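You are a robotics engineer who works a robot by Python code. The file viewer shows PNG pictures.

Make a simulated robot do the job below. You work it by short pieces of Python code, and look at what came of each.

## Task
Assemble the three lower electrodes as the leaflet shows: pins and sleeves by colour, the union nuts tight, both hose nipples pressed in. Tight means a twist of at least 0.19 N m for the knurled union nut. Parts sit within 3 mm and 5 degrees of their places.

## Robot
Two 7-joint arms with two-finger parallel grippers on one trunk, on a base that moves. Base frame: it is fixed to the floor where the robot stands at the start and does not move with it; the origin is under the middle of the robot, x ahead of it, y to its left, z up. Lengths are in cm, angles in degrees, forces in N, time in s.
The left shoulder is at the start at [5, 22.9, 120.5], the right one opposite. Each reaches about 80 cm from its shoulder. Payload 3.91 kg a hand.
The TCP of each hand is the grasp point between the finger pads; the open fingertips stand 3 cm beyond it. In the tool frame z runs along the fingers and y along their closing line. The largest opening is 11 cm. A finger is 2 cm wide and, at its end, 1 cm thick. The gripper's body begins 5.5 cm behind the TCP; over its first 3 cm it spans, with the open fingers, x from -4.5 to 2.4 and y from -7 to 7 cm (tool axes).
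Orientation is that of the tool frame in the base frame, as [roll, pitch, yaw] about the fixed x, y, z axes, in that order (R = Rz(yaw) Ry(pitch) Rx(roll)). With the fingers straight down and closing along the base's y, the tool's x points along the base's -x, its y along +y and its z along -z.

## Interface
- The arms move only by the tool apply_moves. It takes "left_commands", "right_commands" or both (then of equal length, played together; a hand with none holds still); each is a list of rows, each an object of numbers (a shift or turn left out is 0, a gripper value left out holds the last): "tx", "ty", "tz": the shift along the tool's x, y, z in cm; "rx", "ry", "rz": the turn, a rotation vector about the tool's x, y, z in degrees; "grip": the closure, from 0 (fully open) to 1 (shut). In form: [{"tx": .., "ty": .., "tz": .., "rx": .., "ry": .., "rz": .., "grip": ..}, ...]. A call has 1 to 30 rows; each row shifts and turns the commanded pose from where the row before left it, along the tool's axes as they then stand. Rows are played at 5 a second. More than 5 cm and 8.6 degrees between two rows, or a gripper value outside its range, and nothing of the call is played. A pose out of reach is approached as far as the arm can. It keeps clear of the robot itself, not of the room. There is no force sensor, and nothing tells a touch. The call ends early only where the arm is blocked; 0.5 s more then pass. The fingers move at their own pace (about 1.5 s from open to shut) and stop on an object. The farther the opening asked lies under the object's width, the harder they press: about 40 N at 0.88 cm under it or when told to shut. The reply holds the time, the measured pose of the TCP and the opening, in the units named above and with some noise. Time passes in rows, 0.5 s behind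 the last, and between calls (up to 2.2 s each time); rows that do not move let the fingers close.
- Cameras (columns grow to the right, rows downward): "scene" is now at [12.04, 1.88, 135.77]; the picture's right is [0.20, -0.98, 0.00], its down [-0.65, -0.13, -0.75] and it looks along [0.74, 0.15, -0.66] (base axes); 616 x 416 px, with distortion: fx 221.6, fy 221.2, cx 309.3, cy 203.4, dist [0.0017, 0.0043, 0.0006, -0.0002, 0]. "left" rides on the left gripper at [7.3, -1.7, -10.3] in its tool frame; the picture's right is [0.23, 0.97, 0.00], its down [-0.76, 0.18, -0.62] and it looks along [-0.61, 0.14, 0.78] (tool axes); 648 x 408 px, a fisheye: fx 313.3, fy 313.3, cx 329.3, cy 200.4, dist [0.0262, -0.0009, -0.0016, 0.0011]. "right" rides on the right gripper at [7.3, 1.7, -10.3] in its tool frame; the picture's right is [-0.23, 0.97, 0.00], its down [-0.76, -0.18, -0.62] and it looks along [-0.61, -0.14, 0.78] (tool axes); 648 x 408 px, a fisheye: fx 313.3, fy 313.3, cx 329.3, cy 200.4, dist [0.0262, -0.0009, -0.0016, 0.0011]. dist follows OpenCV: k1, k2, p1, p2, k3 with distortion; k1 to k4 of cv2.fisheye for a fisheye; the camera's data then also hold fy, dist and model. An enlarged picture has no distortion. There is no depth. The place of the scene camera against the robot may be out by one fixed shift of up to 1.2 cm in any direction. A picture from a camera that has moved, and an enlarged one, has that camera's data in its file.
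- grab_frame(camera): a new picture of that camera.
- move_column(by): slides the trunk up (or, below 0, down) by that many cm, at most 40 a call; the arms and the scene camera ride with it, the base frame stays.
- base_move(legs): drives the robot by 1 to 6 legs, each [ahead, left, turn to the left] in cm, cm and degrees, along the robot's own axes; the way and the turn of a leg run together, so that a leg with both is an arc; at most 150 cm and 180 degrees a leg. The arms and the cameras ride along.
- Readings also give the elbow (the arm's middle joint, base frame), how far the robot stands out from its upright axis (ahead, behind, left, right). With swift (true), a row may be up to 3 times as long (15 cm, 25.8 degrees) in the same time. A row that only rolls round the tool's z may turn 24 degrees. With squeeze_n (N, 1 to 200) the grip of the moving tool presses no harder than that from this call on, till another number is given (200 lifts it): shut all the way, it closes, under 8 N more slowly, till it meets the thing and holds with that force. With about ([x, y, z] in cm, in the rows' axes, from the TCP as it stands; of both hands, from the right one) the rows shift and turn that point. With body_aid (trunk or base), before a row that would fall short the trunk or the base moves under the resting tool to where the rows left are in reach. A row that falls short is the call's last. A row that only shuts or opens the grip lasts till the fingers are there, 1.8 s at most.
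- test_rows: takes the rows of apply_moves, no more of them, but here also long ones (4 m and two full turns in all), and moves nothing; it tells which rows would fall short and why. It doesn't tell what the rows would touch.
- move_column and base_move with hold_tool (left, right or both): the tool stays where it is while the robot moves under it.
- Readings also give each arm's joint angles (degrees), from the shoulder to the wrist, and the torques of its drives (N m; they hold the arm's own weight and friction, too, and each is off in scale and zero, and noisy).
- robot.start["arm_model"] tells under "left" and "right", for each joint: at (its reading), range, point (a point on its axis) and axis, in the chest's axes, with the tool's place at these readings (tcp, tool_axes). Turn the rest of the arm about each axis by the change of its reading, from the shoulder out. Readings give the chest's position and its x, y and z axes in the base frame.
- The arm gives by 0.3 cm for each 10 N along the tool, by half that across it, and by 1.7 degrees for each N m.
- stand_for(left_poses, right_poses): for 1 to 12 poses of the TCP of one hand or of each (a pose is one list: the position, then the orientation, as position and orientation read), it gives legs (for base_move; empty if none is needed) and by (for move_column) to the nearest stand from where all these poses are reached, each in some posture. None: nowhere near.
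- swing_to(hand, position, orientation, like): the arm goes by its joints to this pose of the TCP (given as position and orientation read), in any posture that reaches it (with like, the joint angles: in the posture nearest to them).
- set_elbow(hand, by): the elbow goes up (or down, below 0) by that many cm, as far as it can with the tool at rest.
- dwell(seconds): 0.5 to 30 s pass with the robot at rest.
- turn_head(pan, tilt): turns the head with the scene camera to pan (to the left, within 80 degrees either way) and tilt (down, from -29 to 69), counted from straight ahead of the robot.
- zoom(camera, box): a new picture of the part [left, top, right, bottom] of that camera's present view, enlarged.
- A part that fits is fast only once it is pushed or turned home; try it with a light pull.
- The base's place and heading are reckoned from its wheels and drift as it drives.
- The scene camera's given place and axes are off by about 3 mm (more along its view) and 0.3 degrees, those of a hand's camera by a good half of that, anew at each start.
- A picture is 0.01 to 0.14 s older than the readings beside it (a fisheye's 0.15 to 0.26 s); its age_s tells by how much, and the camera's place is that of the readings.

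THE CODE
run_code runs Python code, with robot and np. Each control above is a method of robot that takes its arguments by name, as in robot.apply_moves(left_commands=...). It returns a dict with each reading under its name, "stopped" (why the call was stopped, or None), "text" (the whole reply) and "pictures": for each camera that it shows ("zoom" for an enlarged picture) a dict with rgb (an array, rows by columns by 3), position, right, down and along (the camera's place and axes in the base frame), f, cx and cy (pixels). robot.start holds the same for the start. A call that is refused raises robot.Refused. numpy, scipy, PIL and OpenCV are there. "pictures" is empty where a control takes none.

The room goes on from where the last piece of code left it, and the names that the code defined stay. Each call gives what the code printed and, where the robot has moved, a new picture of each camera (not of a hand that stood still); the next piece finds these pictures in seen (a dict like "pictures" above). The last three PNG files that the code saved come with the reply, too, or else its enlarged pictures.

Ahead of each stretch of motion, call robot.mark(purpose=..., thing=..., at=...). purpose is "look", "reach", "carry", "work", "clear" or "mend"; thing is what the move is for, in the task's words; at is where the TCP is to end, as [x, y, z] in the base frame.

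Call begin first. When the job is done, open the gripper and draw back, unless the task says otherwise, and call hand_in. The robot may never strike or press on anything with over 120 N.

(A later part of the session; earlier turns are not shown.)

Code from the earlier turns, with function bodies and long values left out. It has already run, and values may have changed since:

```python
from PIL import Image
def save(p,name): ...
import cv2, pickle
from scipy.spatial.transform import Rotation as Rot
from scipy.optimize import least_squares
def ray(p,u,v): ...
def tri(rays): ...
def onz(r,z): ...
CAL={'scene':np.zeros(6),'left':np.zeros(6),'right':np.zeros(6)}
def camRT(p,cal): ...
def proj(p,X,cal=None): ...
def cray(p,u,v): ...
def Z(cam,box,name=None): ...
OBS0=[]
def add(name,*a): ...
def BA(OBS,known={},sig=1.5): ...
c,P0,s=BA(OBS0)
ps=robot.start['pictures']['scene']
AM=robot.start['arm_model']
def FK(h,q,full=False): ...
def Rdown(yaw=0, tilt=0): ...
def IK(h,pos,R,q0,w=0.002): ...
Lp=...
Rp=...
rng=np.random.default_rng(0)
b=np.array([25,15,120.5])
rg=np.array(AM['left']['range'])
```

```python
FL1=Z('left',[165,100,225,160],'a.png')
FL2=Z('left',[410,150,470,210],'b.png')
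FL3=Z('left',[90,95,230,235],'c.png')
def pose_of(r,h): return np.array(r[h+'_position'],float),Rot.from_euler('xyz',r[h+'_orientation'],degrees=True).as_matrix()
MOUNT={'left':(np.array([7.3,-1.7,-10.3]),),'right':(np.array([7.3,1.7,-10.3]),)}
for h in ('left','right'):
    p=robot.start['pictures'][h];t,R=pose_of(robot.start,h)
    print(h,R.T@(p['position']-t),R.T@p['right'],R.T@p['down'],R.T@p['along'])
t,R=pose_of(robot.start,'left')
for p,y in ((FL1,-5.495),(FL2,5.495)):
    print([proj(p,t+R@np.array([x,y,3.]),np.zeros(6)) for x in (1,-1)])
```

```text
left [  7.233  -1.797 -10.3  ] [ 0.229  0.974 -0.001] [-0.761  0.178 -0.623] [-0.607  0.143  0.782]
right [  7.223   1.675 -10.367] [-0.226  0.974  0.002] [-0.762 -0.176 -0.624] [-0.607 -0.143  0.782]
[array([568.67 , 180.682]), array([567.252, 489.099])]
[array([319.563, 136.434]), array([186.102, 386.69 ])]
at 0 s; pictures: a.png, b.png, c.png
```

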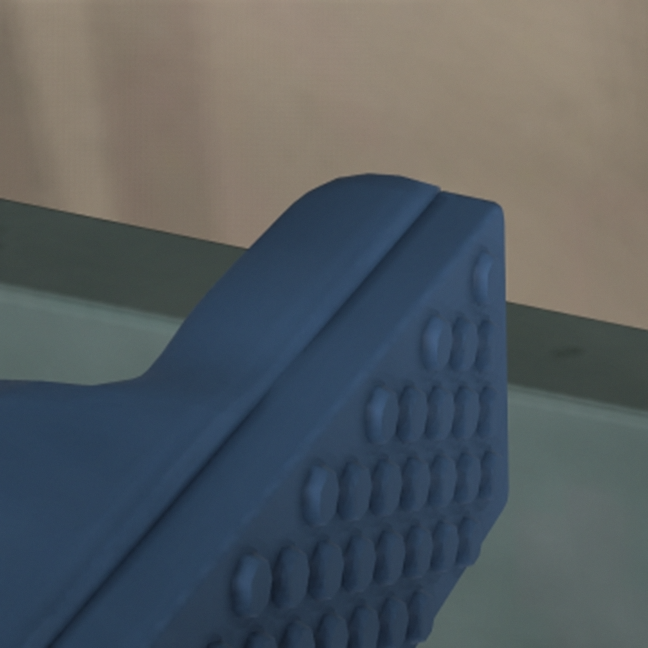

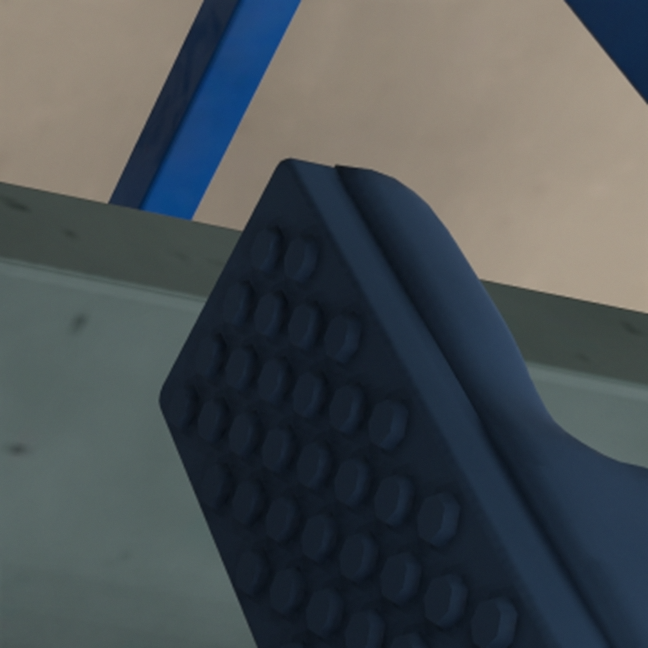

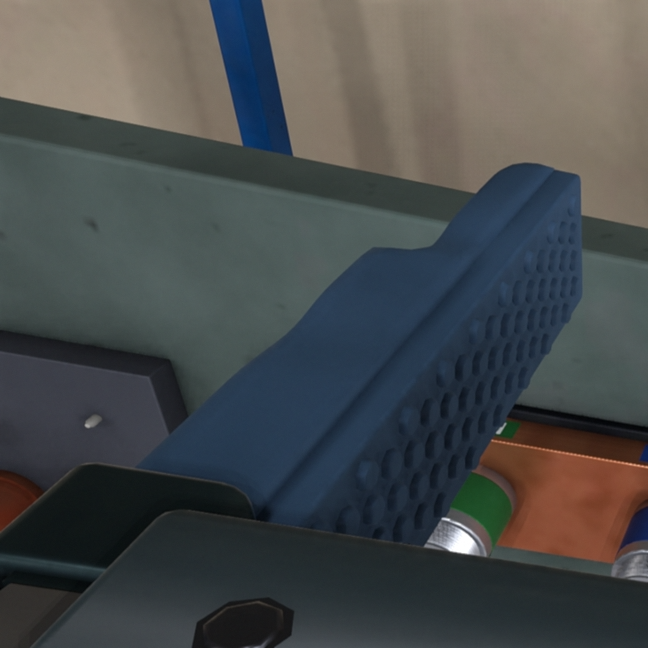

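```python
FR1=Z('right',[190,150,250,210],'a.png')
FR2=Z('right',[425,100,485,160],'b.png')
t,R=pose_of(robot.start,'right')
for p,y in ((FR1,-5.505),(FR2,5.505)):
    print(p['f'],[proj(p,t+R@np.array([x,y,3.]),np.zeros(6)) for x in (1,-1)])
S6=Z('scene',[145,180,185,220],'c.png')
t,R=pose_of(robot.start,'left')
print([proj(S6,t+R@np.array([x,5.5,3.])) for x in (1,-1)])
```

```text
2417.3 [array([331.525, 123.786]), array([462.997, 374.713])]
2417.3 [array([179.054, 165.892]), array([178.18 , 474.577])]
[array([270.857, 351.866]), array([358.7  , 265.869])]
at 0 s; pictures: a.png, b.png, c.png
```

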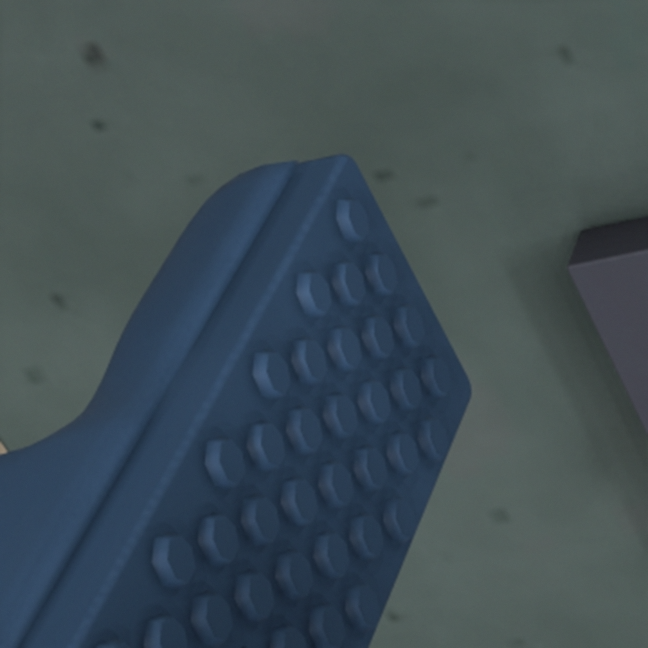

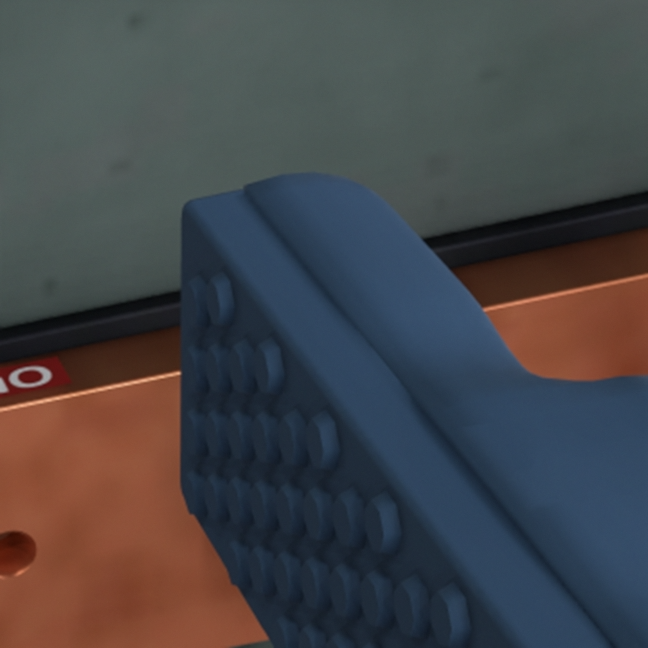

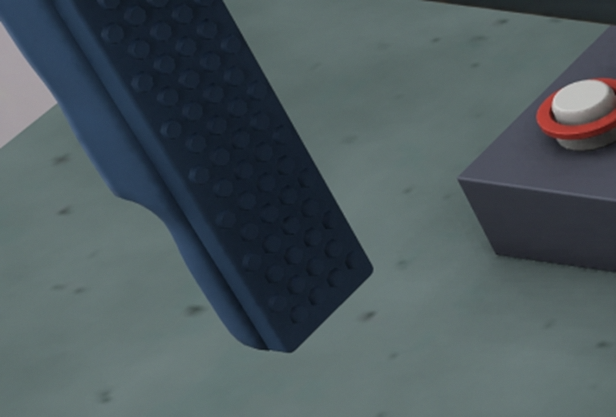

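```python
b=np.array([24,17,120.5])
qL=np.array([105,65,-98,122,97,-90,53.])
for k,v in Lp.items():
    q,e=IK('left',np.array(v)-b,Rdown(),qL); print(k,np.round(q),round(e,2),np.round(FK('left',q,True)[1][3][0]+b))
for k,v in Rp.items():
    q,e=IK('right',np.array(v)-b,Rdown(),np.array(AM['right']['at'])); print(k,np.round(q),round(e,2),np.round(FK('right',q,True)[1][3][0]+b))
q,e=IK('left',np.array([62.5,44.5,106])-b,Rdown(),qL);print(q,e)
qa=np.array(AM['left']['at'])
for s in np.linspace(0,1,9):
    (p,R),J=FK('left',qa+(q-qa)*s,True);print(np.round(p+[0,0,120.5]),np.round(R[:,2],2),np.round(J[3][0]+[0,0,120.5]))
q,e=IK('right',np.array([61.8,-23.5,90])-b,Rdown(20),np.array(AM['right']['at']));print(q)
qLgo=IK('left',np.array([62.5,44.5,106])-b,Rdown(),qL)[0]
```

```text
ring3 [  91.   76. -109.  112.   83.  -73.   36.] 0.0 [ 38.  70. 120.]
pinG [  89.   57. -104.   84.   91.  -75.   26.] 0.0 [ 47.  65. 120.]
pinGup [  99.   59. -101.   86.   95.  -88.   26.] 0.0 [ 46.  65. 123.]
G [ 91.  -3. -99.  88.  91. -81.  91.] 0.0 [ 60.  36. 121.]
Gup [102.  -2. -94.  88. 102. -86.  89.] 0.0 [ 59.  37. 127.]
Y [  92.   32. -101.  116.   87.  -80.   84.] 0.0 [ 56.  55. 121.]
nutA [  95.   44. -119.   88.  -85.   65. -139.] 0.0 [ 52. -26. 122.]
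nipB [  97.   63. -122.   82.  -83.   65. -163.] 0.0 [ 45. -33. 121.]
IN [  94.  -15. -114.   75.  -79.   67.  -92.] 0.0 [ 58.   4. 122.]
Yup [ 114.   -1. -103.   91.  -65.   77.  -94.] 0.0 [ 57.  -4. 133.]
Y [ 100.   -3. -112.   91.  -80.   68.  -90.] 0.0 [ 60.  -2. 125.]
G [ 101.   32. -115.  117.  -90.   69.  -97.] 0.0 [ 56. -21. 125.]
slG [ 102.   78. -125.  108.  -95.   67. -149.] 0.0 [ 37. -36. 121.]
[104.934  65.927 -98.504 119.688  97.808 -91.492  53.42 ] 2.775436740973023e-05
[ 33.  25. 115.] [ 0.  0. -1.] [ 13.  47. 138.]
[ 33.  31. 115.] [ 0.06 -0.03 -1.  ] [  8.  50. 136.]
[ 33.  35. 114.] [ 0.09 -0.1  -0.99] [  5.  52. 132.]
[ 32.  36. 112.] [ 0.1  -0.19 -0.98] [  4.  53. 128.]
[ 33.  36. 109.] [ 0.08 -0.26 -0.96] [  5.  54. 123.]
[ 34.  33. 107.] [ 0.05 -0.3  -0.95] [  8.  54. 120.]
[ 36.  31. 106.] [ 0.01 -0.27 -0.96] [ 12.  53. 119.]
[ 37.  28. 106.] [-0.01 -0.17 -0.98] [ 16.  52. 121.]
[ 38.  27. 106.] [ 0. -0. -1.] [ 19.  50. 124.]
[ 107.922   76.787 -132.539  108.352  -94.206   64.965 -169.   ]
at 0 s; pictures: none, as the robot has not moved
```

```python
LOG=[]
def show(r):
    for k in ('stopped','clock','left_position','left_orientation','left_opening','left_joint angles','right_position','right_orientation','right_opening','right_joint angles','chest position'):
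        if k in r: print(k,r[k],end='; ')
    print()
robot.mark(purpose='reach',thing='O-ring',at=[62.5,43.5,106])
r=robot.swing_to(hand='left',position=[38.5,27.5,106],orientation=[180,0,180],like=[float(x) for x in qLgo]);LOG.append(r);show(r)
r=robot.base_move(legs=[[24,16,0]]);LOG.append(r);print(r['text']);print(r['pictures'].keys())
```

```text
stopped None; clock 4.4; left_position [38.47, 27.44, 105.93]; left_orientation [-179.9, -0.2, 180.0]; left_opening 10.99; left_joint angles [101.8, 66.1, -94.8, 119.7, 97.2, -93.0, 53.5]; right_position [40.28, -10.04, 121.82]; right_orientation [179.9, 0.0, 179.9]; right_opening 11.01; right_joint angles [127.2, 30.3, -99.3, 98.4, -57.0, 95.4, -112.8]; chest position [0.05, 0.01, 120.45]; 
clock: 6.3
left_position: [62.73, 43.32, 105.87]
left_orientation: [-179.8, -0.3, 179.9]
left_opening: 10.99
left_joint angles: [101.8, 66.0, -94.6, 119.5, 97.3, -93.0, 53.4]
left_joint torques: [9.28, -1.35, 5.41, -0.04, -0.04, 0.01, -0.02]
left_elbow: [43.3, 66.43, 123.39]
right_position: [64.64, 5.77, 121.81]
right_orientation: [-180.0, -0.1, 179.8]
right_opening: 11.01
right_joint angles: [127.2, 30.2, -99.3, 98.4, -57.0, 95.4, -112.9]
right_joint torques: [10.96, -0.09, 5.54, -2.8, 0.03, 0.01, -0.01]
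right_elbow: [51.32, -20.88, 136.79]
trunk travel left (down, up): [-42.4, 7.9]
robot x, y, heading: [24.13, 15.56, -0.3]
stands out: [45.1, 29.5, 56.8, 43.0]
chest position: [24.22, 15.89, 120.42]
chest axes: [[1.0, -0.0016, -0.0015], [0.0016, 1.0, -0.0009], [0.0015, 0.0009, 1.0]]
head pan, tilt: [11.6, 41.4]
dict_keys([])
at 6 s; pictures: scene, right, left
```

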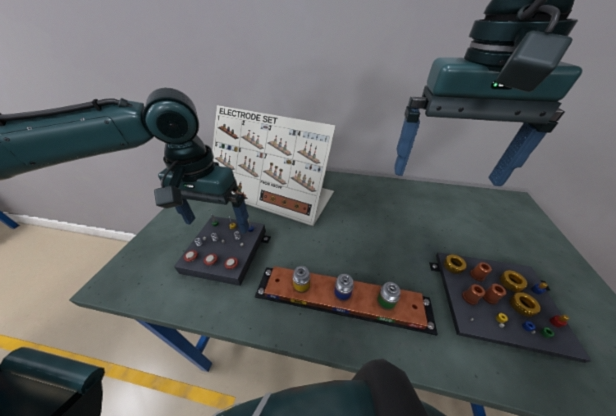

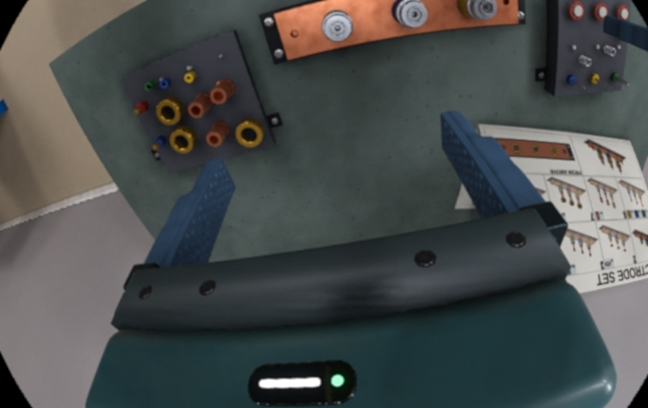

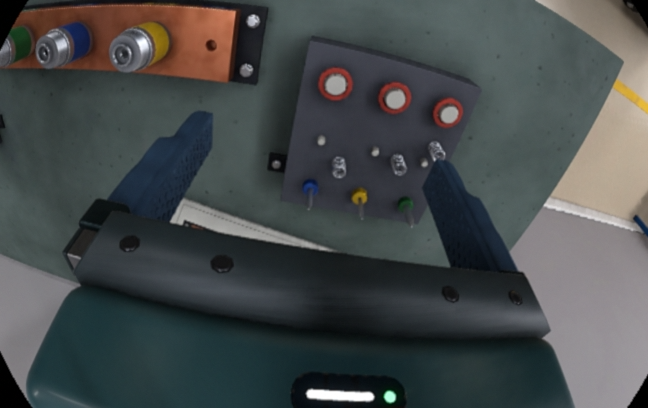

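```python
from PIL import ImageDraw
def G(cam):
    p=robot.grab_frame(camera=cam)['pictures'][cam];p['cam']=cam;return p
def ZP(cam,X,size,name=None,full=None):
    p=full or G(cam);X=np.array(X,float)
    if cam=='scene': uv=proj({**p,'dist':None},X)
    else: uv=proj(p,X)
    R,t=camRT(p,CAL[cam]);c=(X-t)@R
    hs=size/2/(np.linalg.norm(c) if cam!='scene' else c[2])*p['f']
    H,W=p['rgb'].shape[:2]
    hx=hs*(W/H if cam=='scene' else 1)
    box=[max(0,uv[0]-hx),max(0,uv[1]-hs),min(W,uv[0]+hx),min(H,uv[1]+hs)]
    return Z(cam,box,name)
for cam in ('left','right','scene'):
    for i in range(2):
        p=G(cam);print(cam,p['position'],p['along'],p['right'],p['age_s'])
    print('seen',seen[cam]['position'],seen[cam]['along'])
A1=ZP('left',[62.5,43.5,90],5,'a.png')
A2=ZP('left',[61.5,25.6,92],7,'b.png')
A3=ZP('right',[61.5,6.8,93.6],6,'c.png')
for p in (A1,A2,A3): print(p['f'],p['cx'],p['cy'],p['along'])
```

```text
left [ 55.63  41.65 116.28] [ 0.604  0.138 -0.785] [-0.224  0.975 -0.001] 0.224
left [ 55.63  41.65 116.28] [ 0.604  0.138 -0.785] [-0.224  0.975 -0.001] 0.224
seen [ 55.63  41.65 116.28] [ 0.604  0.138 -0.785]
right [ 57.24   7.48 131.97] [ 0.605 -0.144 -0.783] [ 0.231  0.973 -0.001] 0.22
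right [ 57.24   7.48 131.97] [ 0.605 -0.144 -0.783] [ 0.231  0.973 -0.001] 0.22
seen [ 57.24   7.48 131.97] [ 0.605 -0.144 -0.783]
scene [ 36.25  17.77 135.63] [ 0.734  0.15  -0.662] [ 0.2   -0.98   0.001] 0.115
scene [ 36.25  17.77 135.63] [ 0.734  0.15  -0.662] [ 0.2   -0.98   0.001] 0.115
seen [ 36.25  17.77 135.63] [ 0.734  0.15  -0.662]
2417.3 294.1 1359.6 [ 0.604  0.138 -0.785]
1266.7 1429.4 1193.1 [ 0.604  0.138 -0.785]
2417.3 296.3 1849.3 [ 0.605 -0.144 -0.783]
at 6 s; pictures: a.png, b.png, c.png
```

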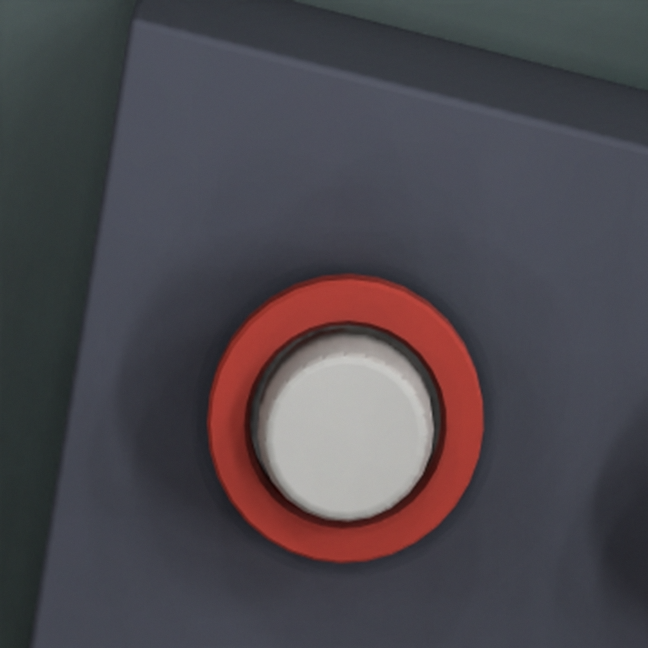

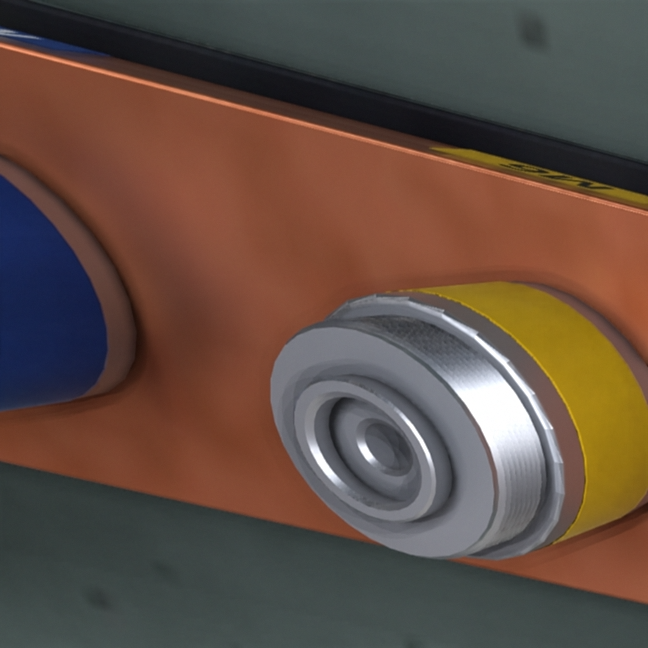

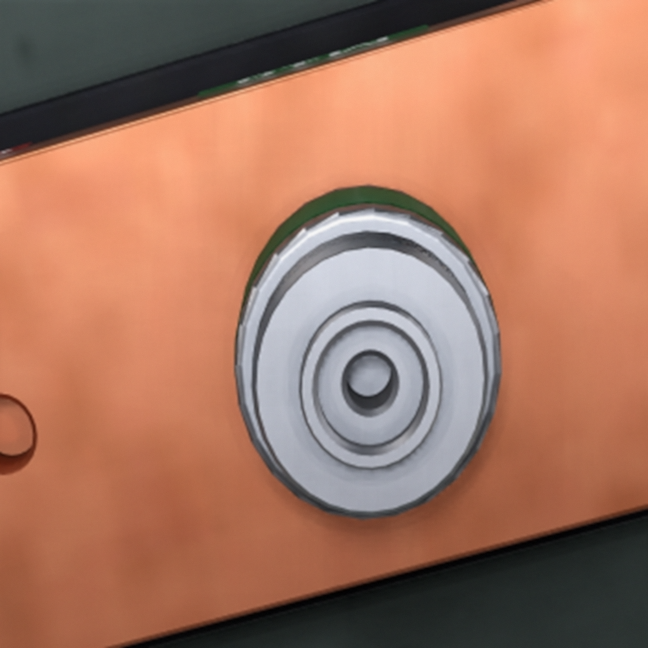

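```python
def mont(ps,name,cols=2):
    ims=[p['rgb'] if isinstance(p,dict) else p for p in ps]
    H=max(i.shape[0] for i in ims);W=max(i.shape[1] for i in ims);rows=-(-len(ims)//cols)
    M=np.zeros((H*rows,W*cols,3),np.uint8)
    for k,i in enumerate(ims): M[(k//cols)*H:(k//cols)*H+i.shape[0],(k%cols)*W:(k%cols)*W+i.shape[1]]=i
    Image.fromarray(M).save(name)
SA=[Z('scene',b) for b in ([172,215,272,285],[250,258,330,312],[325,266,405,320],[375,280,450,340])]
mont(SA,'a.png')
LA=[Z('left',b) for b in ([300,55,420,135],[260,120,380,220],[355,80,475,230],[185,0,275,90])]
mont(LA,'b.png')
RA=[Z('right',b) for b in ([250,5,360,70],[385,0,535,45],[530,0,640,100],[125,55,290,175])]
mont(RA,'c.png')
```

```text
at 6 s; pictures: a.png, b.png, c.png
```

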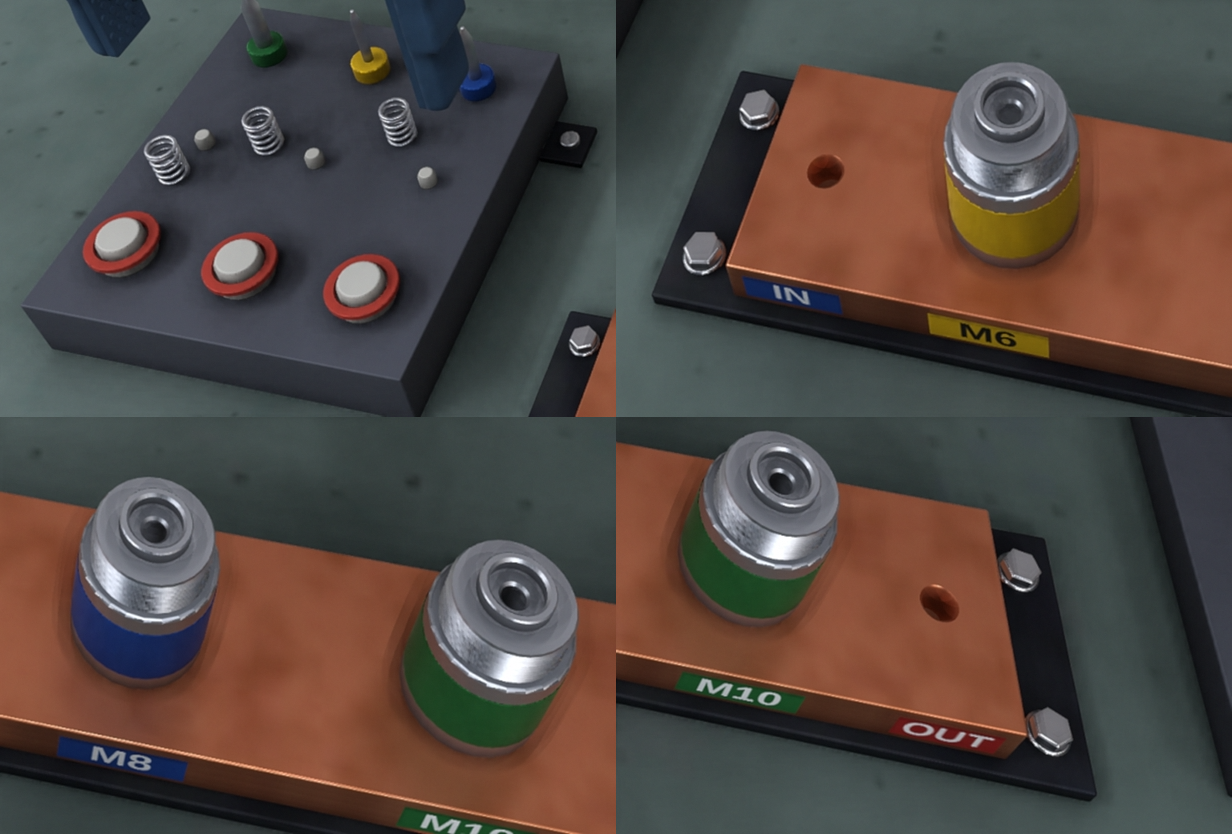

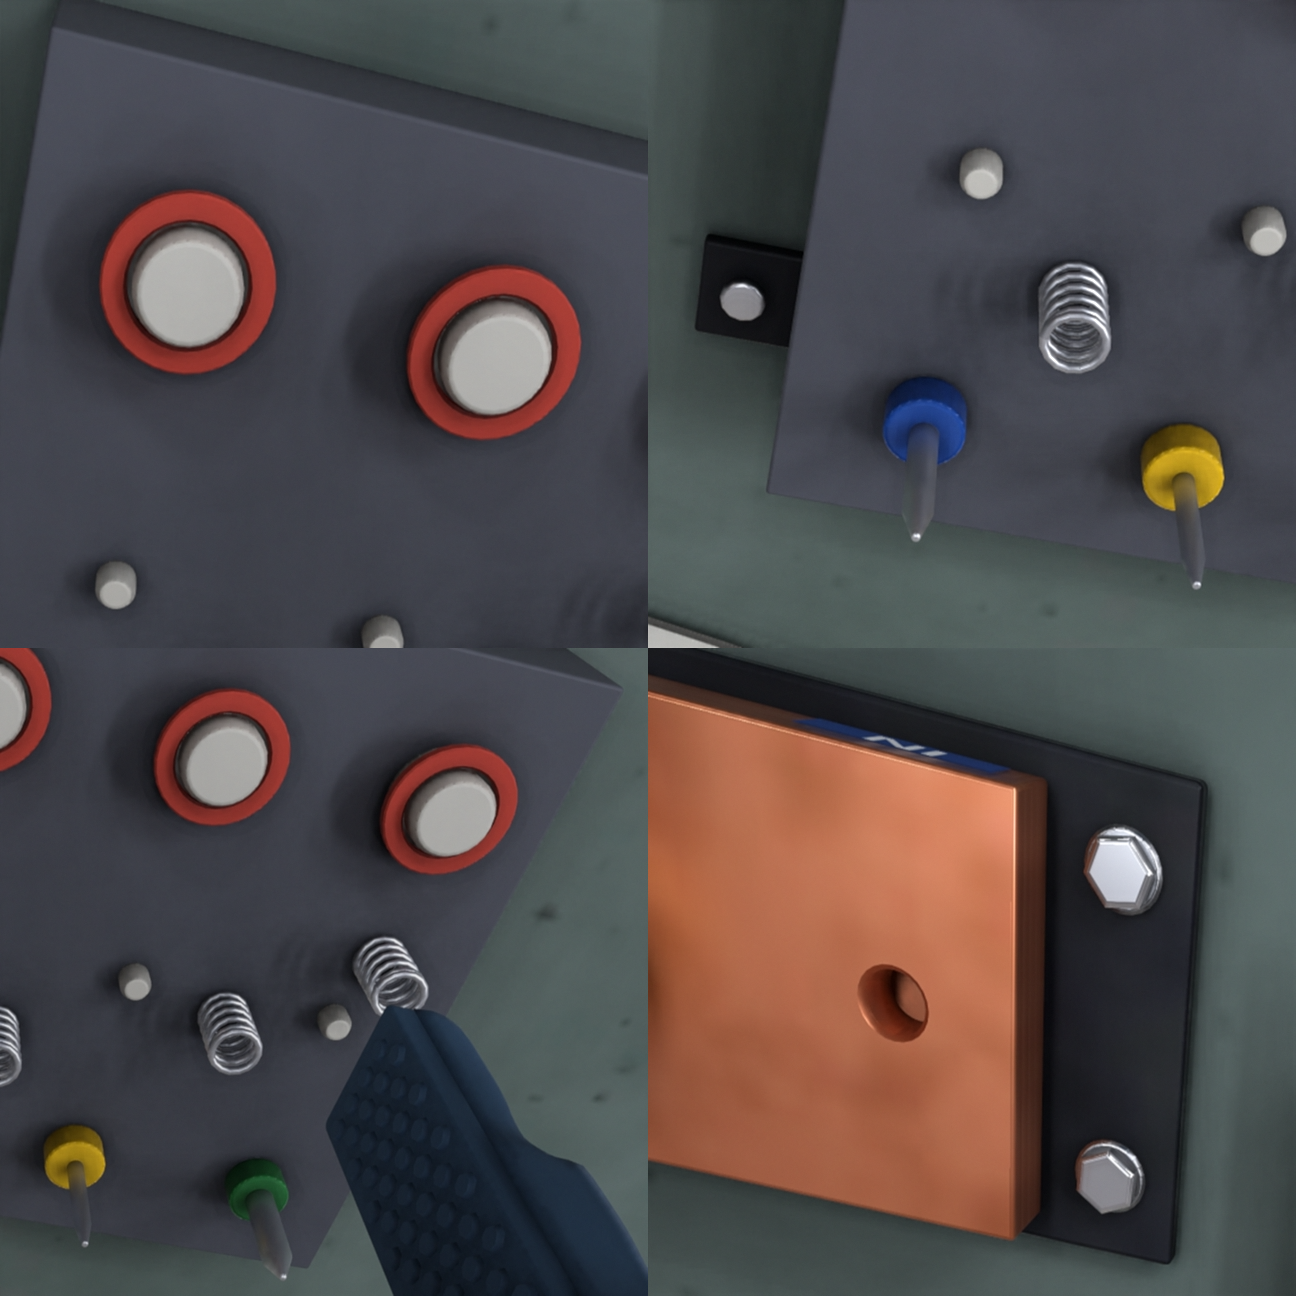

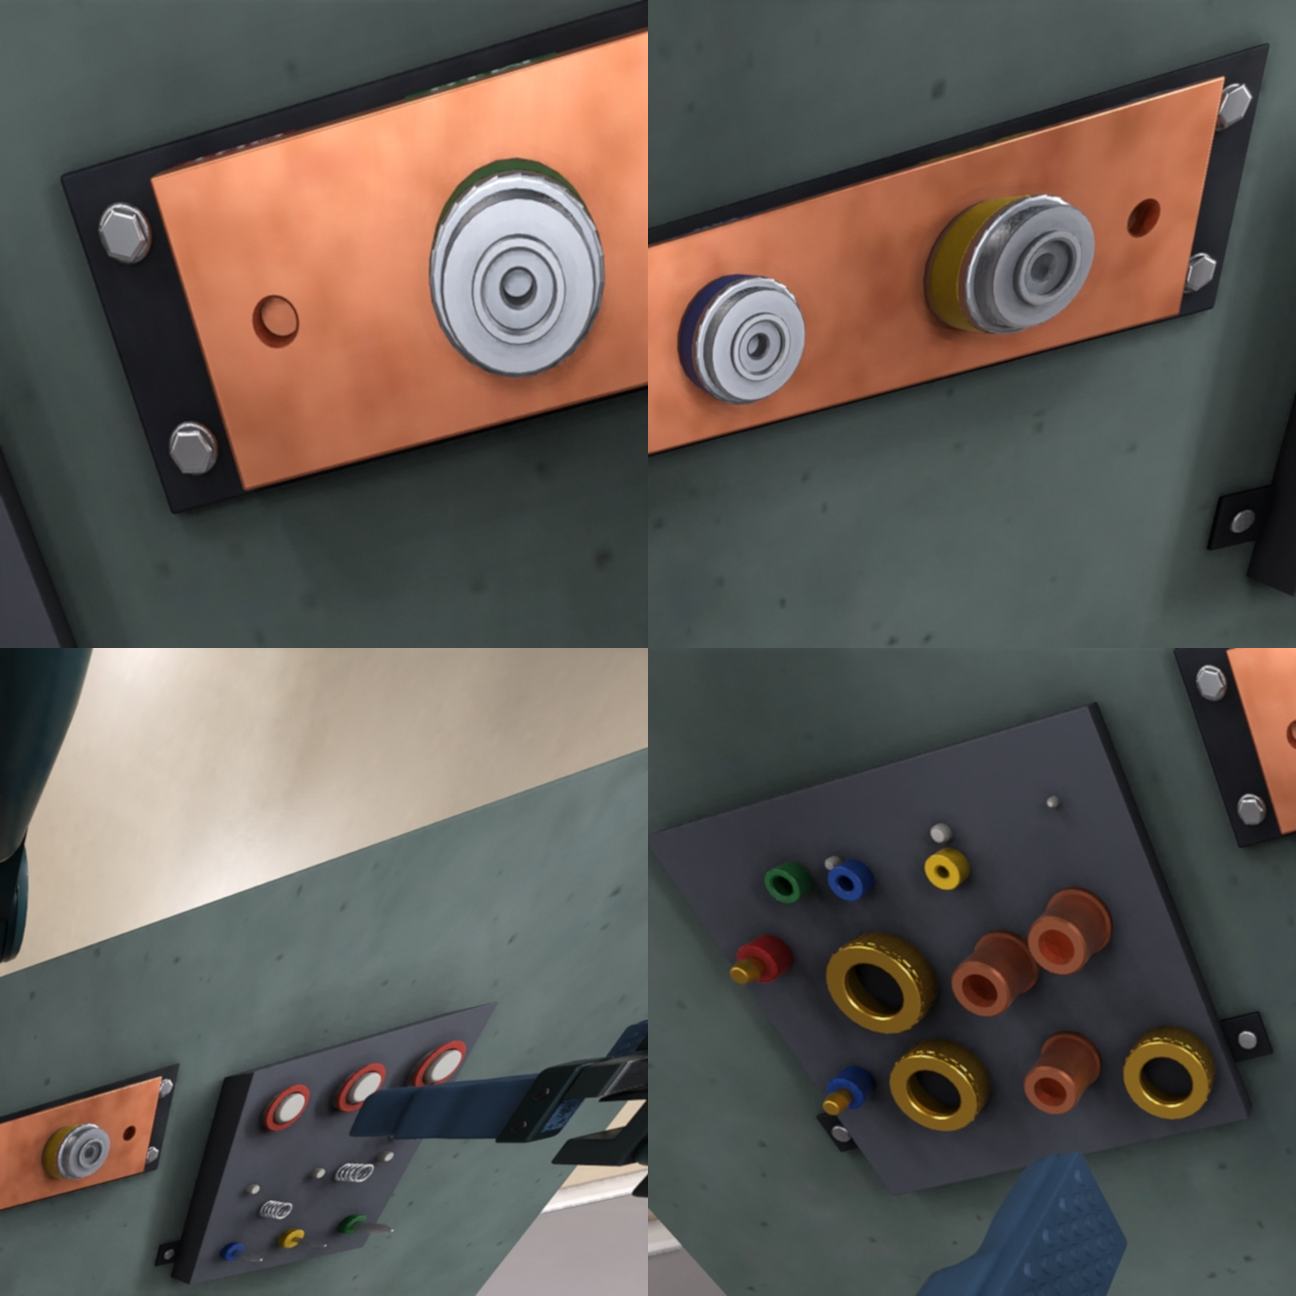

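```python
def _N(sg):
    r=np.array([0.2275*sg,0.9738,0.]);a=np.array([-0.607,0.1418*sg,0.782]);r/=np.linalg.norm(r);a-=r*(a@r);a/=np.linalg.norm(a)
    return np.array([r,np.cross(a,r),a]).T,np.array([7.25,-1.72*sg,-10.33])
NOM={'left':_N(1),'right':_N(-1)}
def toolpose(p):
    R,t=camRT(p,np.zeros(6));Rn,tn=NOM[p['cam']];Rt=R@Rn.T;return t-Rt@tn,Rt
def ypr(R): 
    return np.degrees(Rot.from_matrix(R@Rdown().T).as_rotvec())
for h in ('left','right'):
    t,R=toolpose(G(h));print(h,t,ypr(R))
    t,R=toolpose({**robot.start['pictures'][h],'cam':h});print(h,t,ypr(R))
OBS=[]
def add(name,*a):
    for i in range(0,len(a),2): OBS.append((name,a[i],np.array(a[i+1],float)))
add('post1',SA[0],(360,280),LA[0],(188,294),RA[2],(293,460),A1,(347,440))
add('post2',SA[0],(237,257),LA[0],(498,364),LA[2],(225,119),RA[2],(369,439))
add('post3',SA[0],(119,234),LA[2],(455,171),RA[2],(448,416))
add('tab',SA[0],(570,139),LA[1],(93,301),RA[1],(595,522))
add('boltBL',SA[1],(142,104),LA[3],(457,533),RA[1],(554,273));add('boltFL',SA[1],(87,246),LA[3],(468,224),RA[1],(589,104))
add('ltFR',SA[0],(400,379),LA[0],(54,27),RA[2],(253,424));add('ltFL',SA[0],(23,306),LA[2],(623,41),RA[2],(497,354));add('ltBR',SA[0],(556,54),LA[1],(119,492),RA[2],(191,635))
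add('pinY',SA[0],(352,11),LA[1],(549,585),LA[2],(85,596),RA[2],(325,598));add('pinB',SA[0],(463,28),LA[1],(268,538),RA[2],(262,612));add('pinG',LA[2],(283,628),RA[2],(392,582))
add('peg1',SA[0],(427,173),LA[0],(116,594),LA[1],(334,184));add('peg2',SA[0],(314,154),LA[1],(619,241),LA[2],(136,341));add('peg3',SA[0],(204,135),LA[2],(338,381))
add('IN',SA[1],(209,171),LA[3],(245,355),RA[1],(496,218));add('OUT',SA[3],(323,186),RA[0],(276,321))
add('Y',SA[1],(393,103),A2,(366,450),RA[1],(405,265));add('B',SA[2],(156,102),RA[1],(112,347));add('G',SA[2],(519,171),SA[3],(168,56),RA[0],(519,295),A3,(371,387))
add('barFL',SA[1],(111,265),LA[3],(368,140),RA[1],(576,78));add('barBL',SA[1],(186,65),LA[3],(366,591),RA[1],(531,315))
add('barFR',SA[3],(409,318),RA[0],(151,179));add('barBR',SA[3],(372,94),RA[0],(244,490))
add('boltBR',SA[3],(405,148),RA[0],(190,451));add('boltFR',SA[3],(434,310),RA[0],(122,235))
for k,uv in dict(nutA=(1167,1078),nutB=(932,1091),nutC=(872,988),capA=(1050,1089),capB=(1056,945),capC=(980,988),slY=(942,872),slB=(846,883),slG=(784,885),nipR=(741,972),nipB=(835,1104),tabL=(1247,1040),cFL=(1089,706)).items(): add(k,RA[3],(uv[0]-648,uv[1]-648))
for n,p,uv in OBS0: p['old']=True
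for p in (S6,): p['old']=True
# fingertip corners: (hand, side, x sign, picture, pixel, opening, tool pose)
pl={**robot.start['pictures']['left'],'cam':'left'}
FO=[('left',-1,1,FL1,(504,201),10.99,toolpose(FL1)),('left',-1,-1,FL1,(508,503),10.99,toolpose(FL1)),('left',1,1,FL2,(285,156),10.99,toolpose(FL2)),('left',1,-1,FL2,(158,402),10.99,toolpose(FL2)),
('right',-1,1,FR1,(347,152),11.01,toolpose(FR1)),('right',-1,-1,FR1,(474,392),11.01,toolpose(FR1)),('right',1,1,FR2,(181,202),11.01,toolpose(FR2)),('right',1,-1,FR2,(180,494),11.01,toolpose(FR2)),
('left',1,1,S6,(291,354),10.99,toolpose(pl)),('left',1,-1,S6,(375,269),10.99,toolpose(pl))]
def vkey(p): return (p['cam'],)+tuple(np.round(p['position'],2))
def BA2(OBS,FO,P0,sig=1.5,vs=(0.02,0.03)):
    names=sorted({o[0] for o in OBS});names=[n for n in names if len({vkey(o[1]) for o in OBS if o[0]==n})>1]
    O=[o for o in OBS if o[0] in names]
    X0=np.array([P0[k] if k in P0 else tri([cray(p,*uv) for n,p,uv in O if n==k])[0] for k in names])
    views=sorted({vkey(o[1]) for o in O});vi={v:i for i,v in enumerate(views)}
    cams=['scene','left','right'];d=np.radians
    pri=np.r_[[.7]*3,[d(.35)]*3,[.17]*3,[d(.17)]*3,[.17]*3,[d(.17)]*3, .5,.5,.05,d(.05),d(.05),d(.5), .05,.07,.05, np.tile([vs[0]]*3+[d(vs[1])]*3,len(views))]
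    n0=len(pri)
    grp={}
    for n,p,uv in O: grp.setdefault(id(p),[p,[],[]]);grp[id(p)][1].append(names.index(n));grp[id(p)][2].append(uv)
    def f(x):
        c={k:x[6*i:6*i+6] for i,k in enumerate(cams)};P=x[n0:].reshape(-1,3);V=x[27:n0].reshape(-1,6)
        Pold=(P-[60,15,88])@Rot.from_rotvec(x[21:24]).as_matrix().T+[60,15,88]+x[18:21]
        res=[((proj(p,(Pold if p.get('old') else P)[ix],c[p['cam']]+V[vi[vkey(p)]])-np.array(uv))/sig).ravel() for p,ix,uv in grp.values()]
        for h,sd,sx,p,uv,op,(t,R) in FO:
            res.append((proj(p,t+R@np.array([sx*(1+x[24]),sd*(op/2+x[25]),3+x[26]]),c[p['cam']])-uv)/3)
        return np.r_[np.concatenate(res),x[:n0]/pri]
    x0=np.r_[np.concatenate([CAL[k] for k in cams]),np.zeros(n0-18),X0.ravel()]
    s=least_squares(f,x0,loss='soft_l1',x_scale=np.r_[pri,np.ones(X0.size)*.1])
    cov=np.linalg.inv(s.jac.T@s.jac);sd=np.sqrt(np.diag(cov))
    for i,k in enumerate(cams): print(k,s.x[6*i:6*i+3],np.degrees(s.x[6*i+3:6*i+6]),'+-',sd[6*i:6*i+3],np.degrees(sd[6*i+3:6*i+6]))
    print('old',s.x[18:21],np.degrees(s.x[21:24]),'finger',s.x[24:27],'rms',np.std(s.fun[:-n0]),'fing res',np.round(s.fun[-n0-2*len(FO):-n0]*3,1))
    V=s.x[27:n0].reshape(-1,6)
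    return {k:s.x[6*i:6*i+6] for i,k in enumerate(cams)},dict(zip(names,s.x[n0:].reshape(-1,3))),dict(zip(names,sd[n0:].reshape(-1,3))),dict(zip(views,V))
c,P,SD,VV=BA2(OBS+OBS0,FO,P0)
for k in P: print(k,P[k],SD[k])
CAL.update(c)
```

```text
left [ 62.834  43.328 105.911] [-0.099  0.287 -0.195]
left [ 33.243  25.144 114.761] [0.079 0.012 0.157]
right [ 64.458   5.728 121.623] [-0.031  0.144 -0.206]
right [ 40.308 -10.094 121.869] [-0.001  0.006 -0.031]
scene [-0.945 -0.499  0.238] [ 0.046 -0.31   0.096] +- [0.121 0.133 0.123] [0.209 0.124 0.088]
left [ 0.243 -0.136  0.153] [ 0.026 -0.076  0.19 ] +- [0.035 0.05  0.127] [0.13  0.112 0.08 ]
right [-0.055 -0.124 -0.188] [-0.236 -0.157  0.012] +- [0.031 0.05  0.13 ] [0.135 0.1   0.068]
old [-0.38  -0.192  0.069] [-0.026 -0.003  0.136] finger [-0.025  0.026 -0.009] rms 0.6926888034904568 fing res [-0.5  2.6  0.8  2.5  0.3 -0.8 -0.4 -1.5 -0.2  1.3 -0.4  0.6 -0.5 -4.4  0.2 -1.4 -0.4 -0.2  0.4  0.4]
B [62.215 16.632 93.069] [0.1   0.058 0.178]
G [62.235  7.132 92.996] [0.096 0.05  0.199]
IN [62.266 32.222 87.194] [0.098 0.048 0.158]
OUT [62.238  1.141 87.22 ] [0.112 0.069 0.219]
Y [62.257 26.207 93.052] [0.094 0.046 0.149]
barBL [65.779 34.192 87.044] [0.103 0.049 0.164]
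barBR [65.733 -0.883 87.134] [0.127 0.085 0.271]
barFL [58.814 34.173 87.111] [0.095 0.049 0.158]
barFR [58.795 -0.856 87.022] [0.109 0.075 0.236]
boltBL [64.773 35.521 85.789] [0.103 0.05  0.165]
boltBR [64.758 -2.181 85.814] [0.123 0.081 0.25 ]
boltFL [59.751 35.496 85.855] [0.098 0.05  0.161]
boltFR [59.765 -2.173 85.728] [0.114 0.076 0.224]
cFL [59.308 -7.341 86.213] [0.123 0.102 0.231]
cFR [ 59.244 -29.237  86.246] [0.168 0.188 0.279]
capA [ 73.492 -14.999  90.412] [0.178 0.131 0.263]
capB [ 67.13  -11.435  90.408] [0.142 0.108 0.239]
capC [ 68.146 -15.791  90.307] [0.146 0.127 0.236]
ltBR [78.166 41.324 88.18 ] [0.135 0.059 0.178]
ltFL [60.319 58.447 87.705] [0.109 0.148 0.241]
ltFR [60.3   41.299 87.976] [0.098 0.048 0.171]
nipB [ 72.158 -26.775  89.336] [0.194 0.196 0.277]
nipR [ 65.186 -26.805  89.309] [0.159 0.178 0.258]
nutA [75.002 -9.917 88.753] [0.246 0.145 0.332]
nutB [ 72.943 -21.894  88.493] [0.18  0.163 0.271]
nutC [ 67.397 -21.723  88.497] [0.155 0.154 0.257]
peg1 [69.64  44.3   88.654] [0.143 0.055 0.239]
peg2 [69.629 49.831 88.649] [0.169 0.1   0.292]
peg3 [69.568 55.335 88.722] [0.234 0.217 0.406]
pinB [75.266 44.278 92.351] [0.127 0.056 0.168]
pinG [75.307 55.366 92.169] [0.182 0.132 0.227]
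pinY [75.315 49.826 92.248] [0.165 0.08  0.212]
post1 [63.485 44.275 89.4  ] [0.1   0.046 0.163]
post2 [63.442 49.787 89.411] [0.103 0.062 0.168]
post3 [63.423 55.289 89.432] [0.111 0.102 0.188]
slB [ 63.031 -20.729  87.546] [0.139 0.143 0.247]
slG [ 62.441 -23.605  87.478] [0.141 0.151 0.253]
slY [ 63.589 -16.165  87.507] [0.141 0.123 0.239]
tab [75.333 40.035 85.309] [0.122 0.059 0.176]
tabL [75.243 -6.146 85.416] [0.191 0.1   0.283]
tabR [ 75.883 -30.983  84.771] [0.614 0.371 0.639]
at 6 s; pictures: none, as the robot has not moved
```

```python
from scipy import ndimage as ndi
def rays(p,uv,cal=None):
    R,t=camRT(p,CAL[p['cam']] if cal is None else cal);uv=np.asarray(uv,float)
    d=np.c_[(uv[:,0]-p['cx'])/p['f'],(uv[:,1]-p['cy'])/p['f'],np.ones(len(uv))]@R.T
    return t,d/np.linalg.norm(d,axis=1)[:,None]
def axdist(t,d,c,z0,z1):
    # least horizontal distance of each ray from the upright axis at c, within z0..z1
    s0=(z0-t[2])/d[:,2];s1=(z1-t[2])/d[:,2];lo=np.minimum(s0,s1);hi=np.maximum(s0,s1)
    w=np.array(c[:2])-t[:2];s=np.clip((d[:,:2]@w)/np.maximum((d[:,:2]**2).sum(1),1e-9),lo,hi)
    return np.linalg.norm(t[:2]+d[:,:2]*s[:,None]-c[:2],axis=1)
def circ(c,z,r,n=90,a0=0,a1=360):
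    a=np.radians(np.linspace(a0,a1,n));return np.c_[c[0]+r*np.cos(a),c[1]+r*np.sin(a),np.full(n,z)]
def over(p,curves,pts=None,sc=1):
    im=cv2.resize(p['rgb'],None,fx=sc,fy=sc,interpolation=cv2.INTER_CUBIC) if sc!=1 else p['rgb'].copy()
    im=np.ascontiguousarray(im)
    cols=[(0,255,0),(255,0,255),(0,255,255),(255,255,0),(255,128,0),(255,255,255)]
    for k,C in enumerate(curves):
        for u,v in (proj(p,np.atleast_2d(C))+.5)*sc-.5:
            if abs(u)<5000 and abs(v)<5000: cv2.circle(im,(int(round(u)),int(round(v))),1,cols[k%6],-1)
    if pts is not None:
        for u,v in (np.array(pts)+.5)*sc-.5: cv2.circle(im,(int(round(u)),int(round(v))),1,(255,255,255),-1)
    return im
def score(rgb,col):
    f=cv2.GaussianBlur(rgb.astype(np.float32),(0,0),1.0);R,Gc,B=f[...,0],f[...,1],f[...,2];s=R+Gc+B+30
    return {'red':(R-np.maximum(Gc,B))/s,'yellow':(np.minimum(R,Gc*1.2)-B)/s,'blue':(B-np.maximum(R,Gc))/s,'green':(Gc-np.maximum(R,B))/s,'copper':(R-B)/s}[col]
def blob(p,col,X,thr,step=3,hull=False):
    m=score(p['rgb'],col)>thr;lab,n=ndi.label(m);u,v=proj(p,np.array(X,float))
    best=None
    for i in range(1,n+1):
        mi=lab==i
        if mi.sum()<150: continue
        mi=ndi.binary_fill_holes(mi);cy,cx=ndi.center_of_mass(mi);dd=np.hypot(cx-u,cy-v)
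        if best is None or dd<best[0]: best=(dd,mi)
    big=cv2.resize(cv2.GaussianBlur(best[1].astype(np.float32),(0,0),.8),None,fx=4,fy=4,interpolation=cv2.INTER_LINEAR)>.5
    cs=max(cv2.findContours(big.astype(np.uint8),cv2.RETR_EXTERNAL,cv2.CHAIN_APPROX_NONE)[0],key=len)[:,0,:].astype(float)
    cs=(cs+.5)/4-.5;H,W=m.shape
    cs=cs[(cs[:,0]>2)&(cs[:,1]>2)&(cs[:,0]<W-3)&(cs[:,1]<H-3)]
    return cs[::4*step]
def fitcyl(obs,x0,free=(0,1,2,3,4),fs=0.015):
    # x = cx, cy, z0, height, r
    x0=np.array(x0,float);free=list(free);RR=[rays(p,uv) for p,uv in obs]
    def f(y):
        x=x0.copy();x[free]=y
        return np.concatenate([axdist(t,d,x[:2],x[2],x[2]+x[3])-x[4] for t,d in RR])
    s=least_squares(f,x0[free],loss='cauchy',f_scale=fs);x=x0.copy();x[free]=s.x
    return x,float(np.median(abs(s.fun)))
Sr=ZP('scene',P['post1'],6);Rr=ZP('right',P['post1'],6)
ob=[(p,blob(p,'red',P['post1']-[0,0,.4],0.15)) for p in (A1,Sr,Rr)]
x,e=fitcyl(ob,[63.48,44.27,88.8,.25,1.45]);print(x,e)
ring=x
mont([over(p,[circ(x,x[2],x[4]),circ(x,x[2]+x[3],x[4])]) for p,uv in ob],'a.png')
Sy=ZP('scene',P['Y']-[0,0,2],8);Sg=ZP('scene',P['G']-[0,0,2],8)
def hold(c): return [circ(c,93.05,.95,40),circ(c,92.7,1.72,60),circ(c,91.5,1.95,60),circ(c,87.1,1.95,60)]
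mont([over(A2,hold(P['Y'])),over(A3,hold(P['G'])),over(Sy,hold(P['Y']),sc=1),over(Sg,hold(P['G']))],'b.png')
```

```text
[63.455 44.268 88.91  -0.224  1.502] 0.06615078098369631
at 6 s; pictures: a.png, b.png
```

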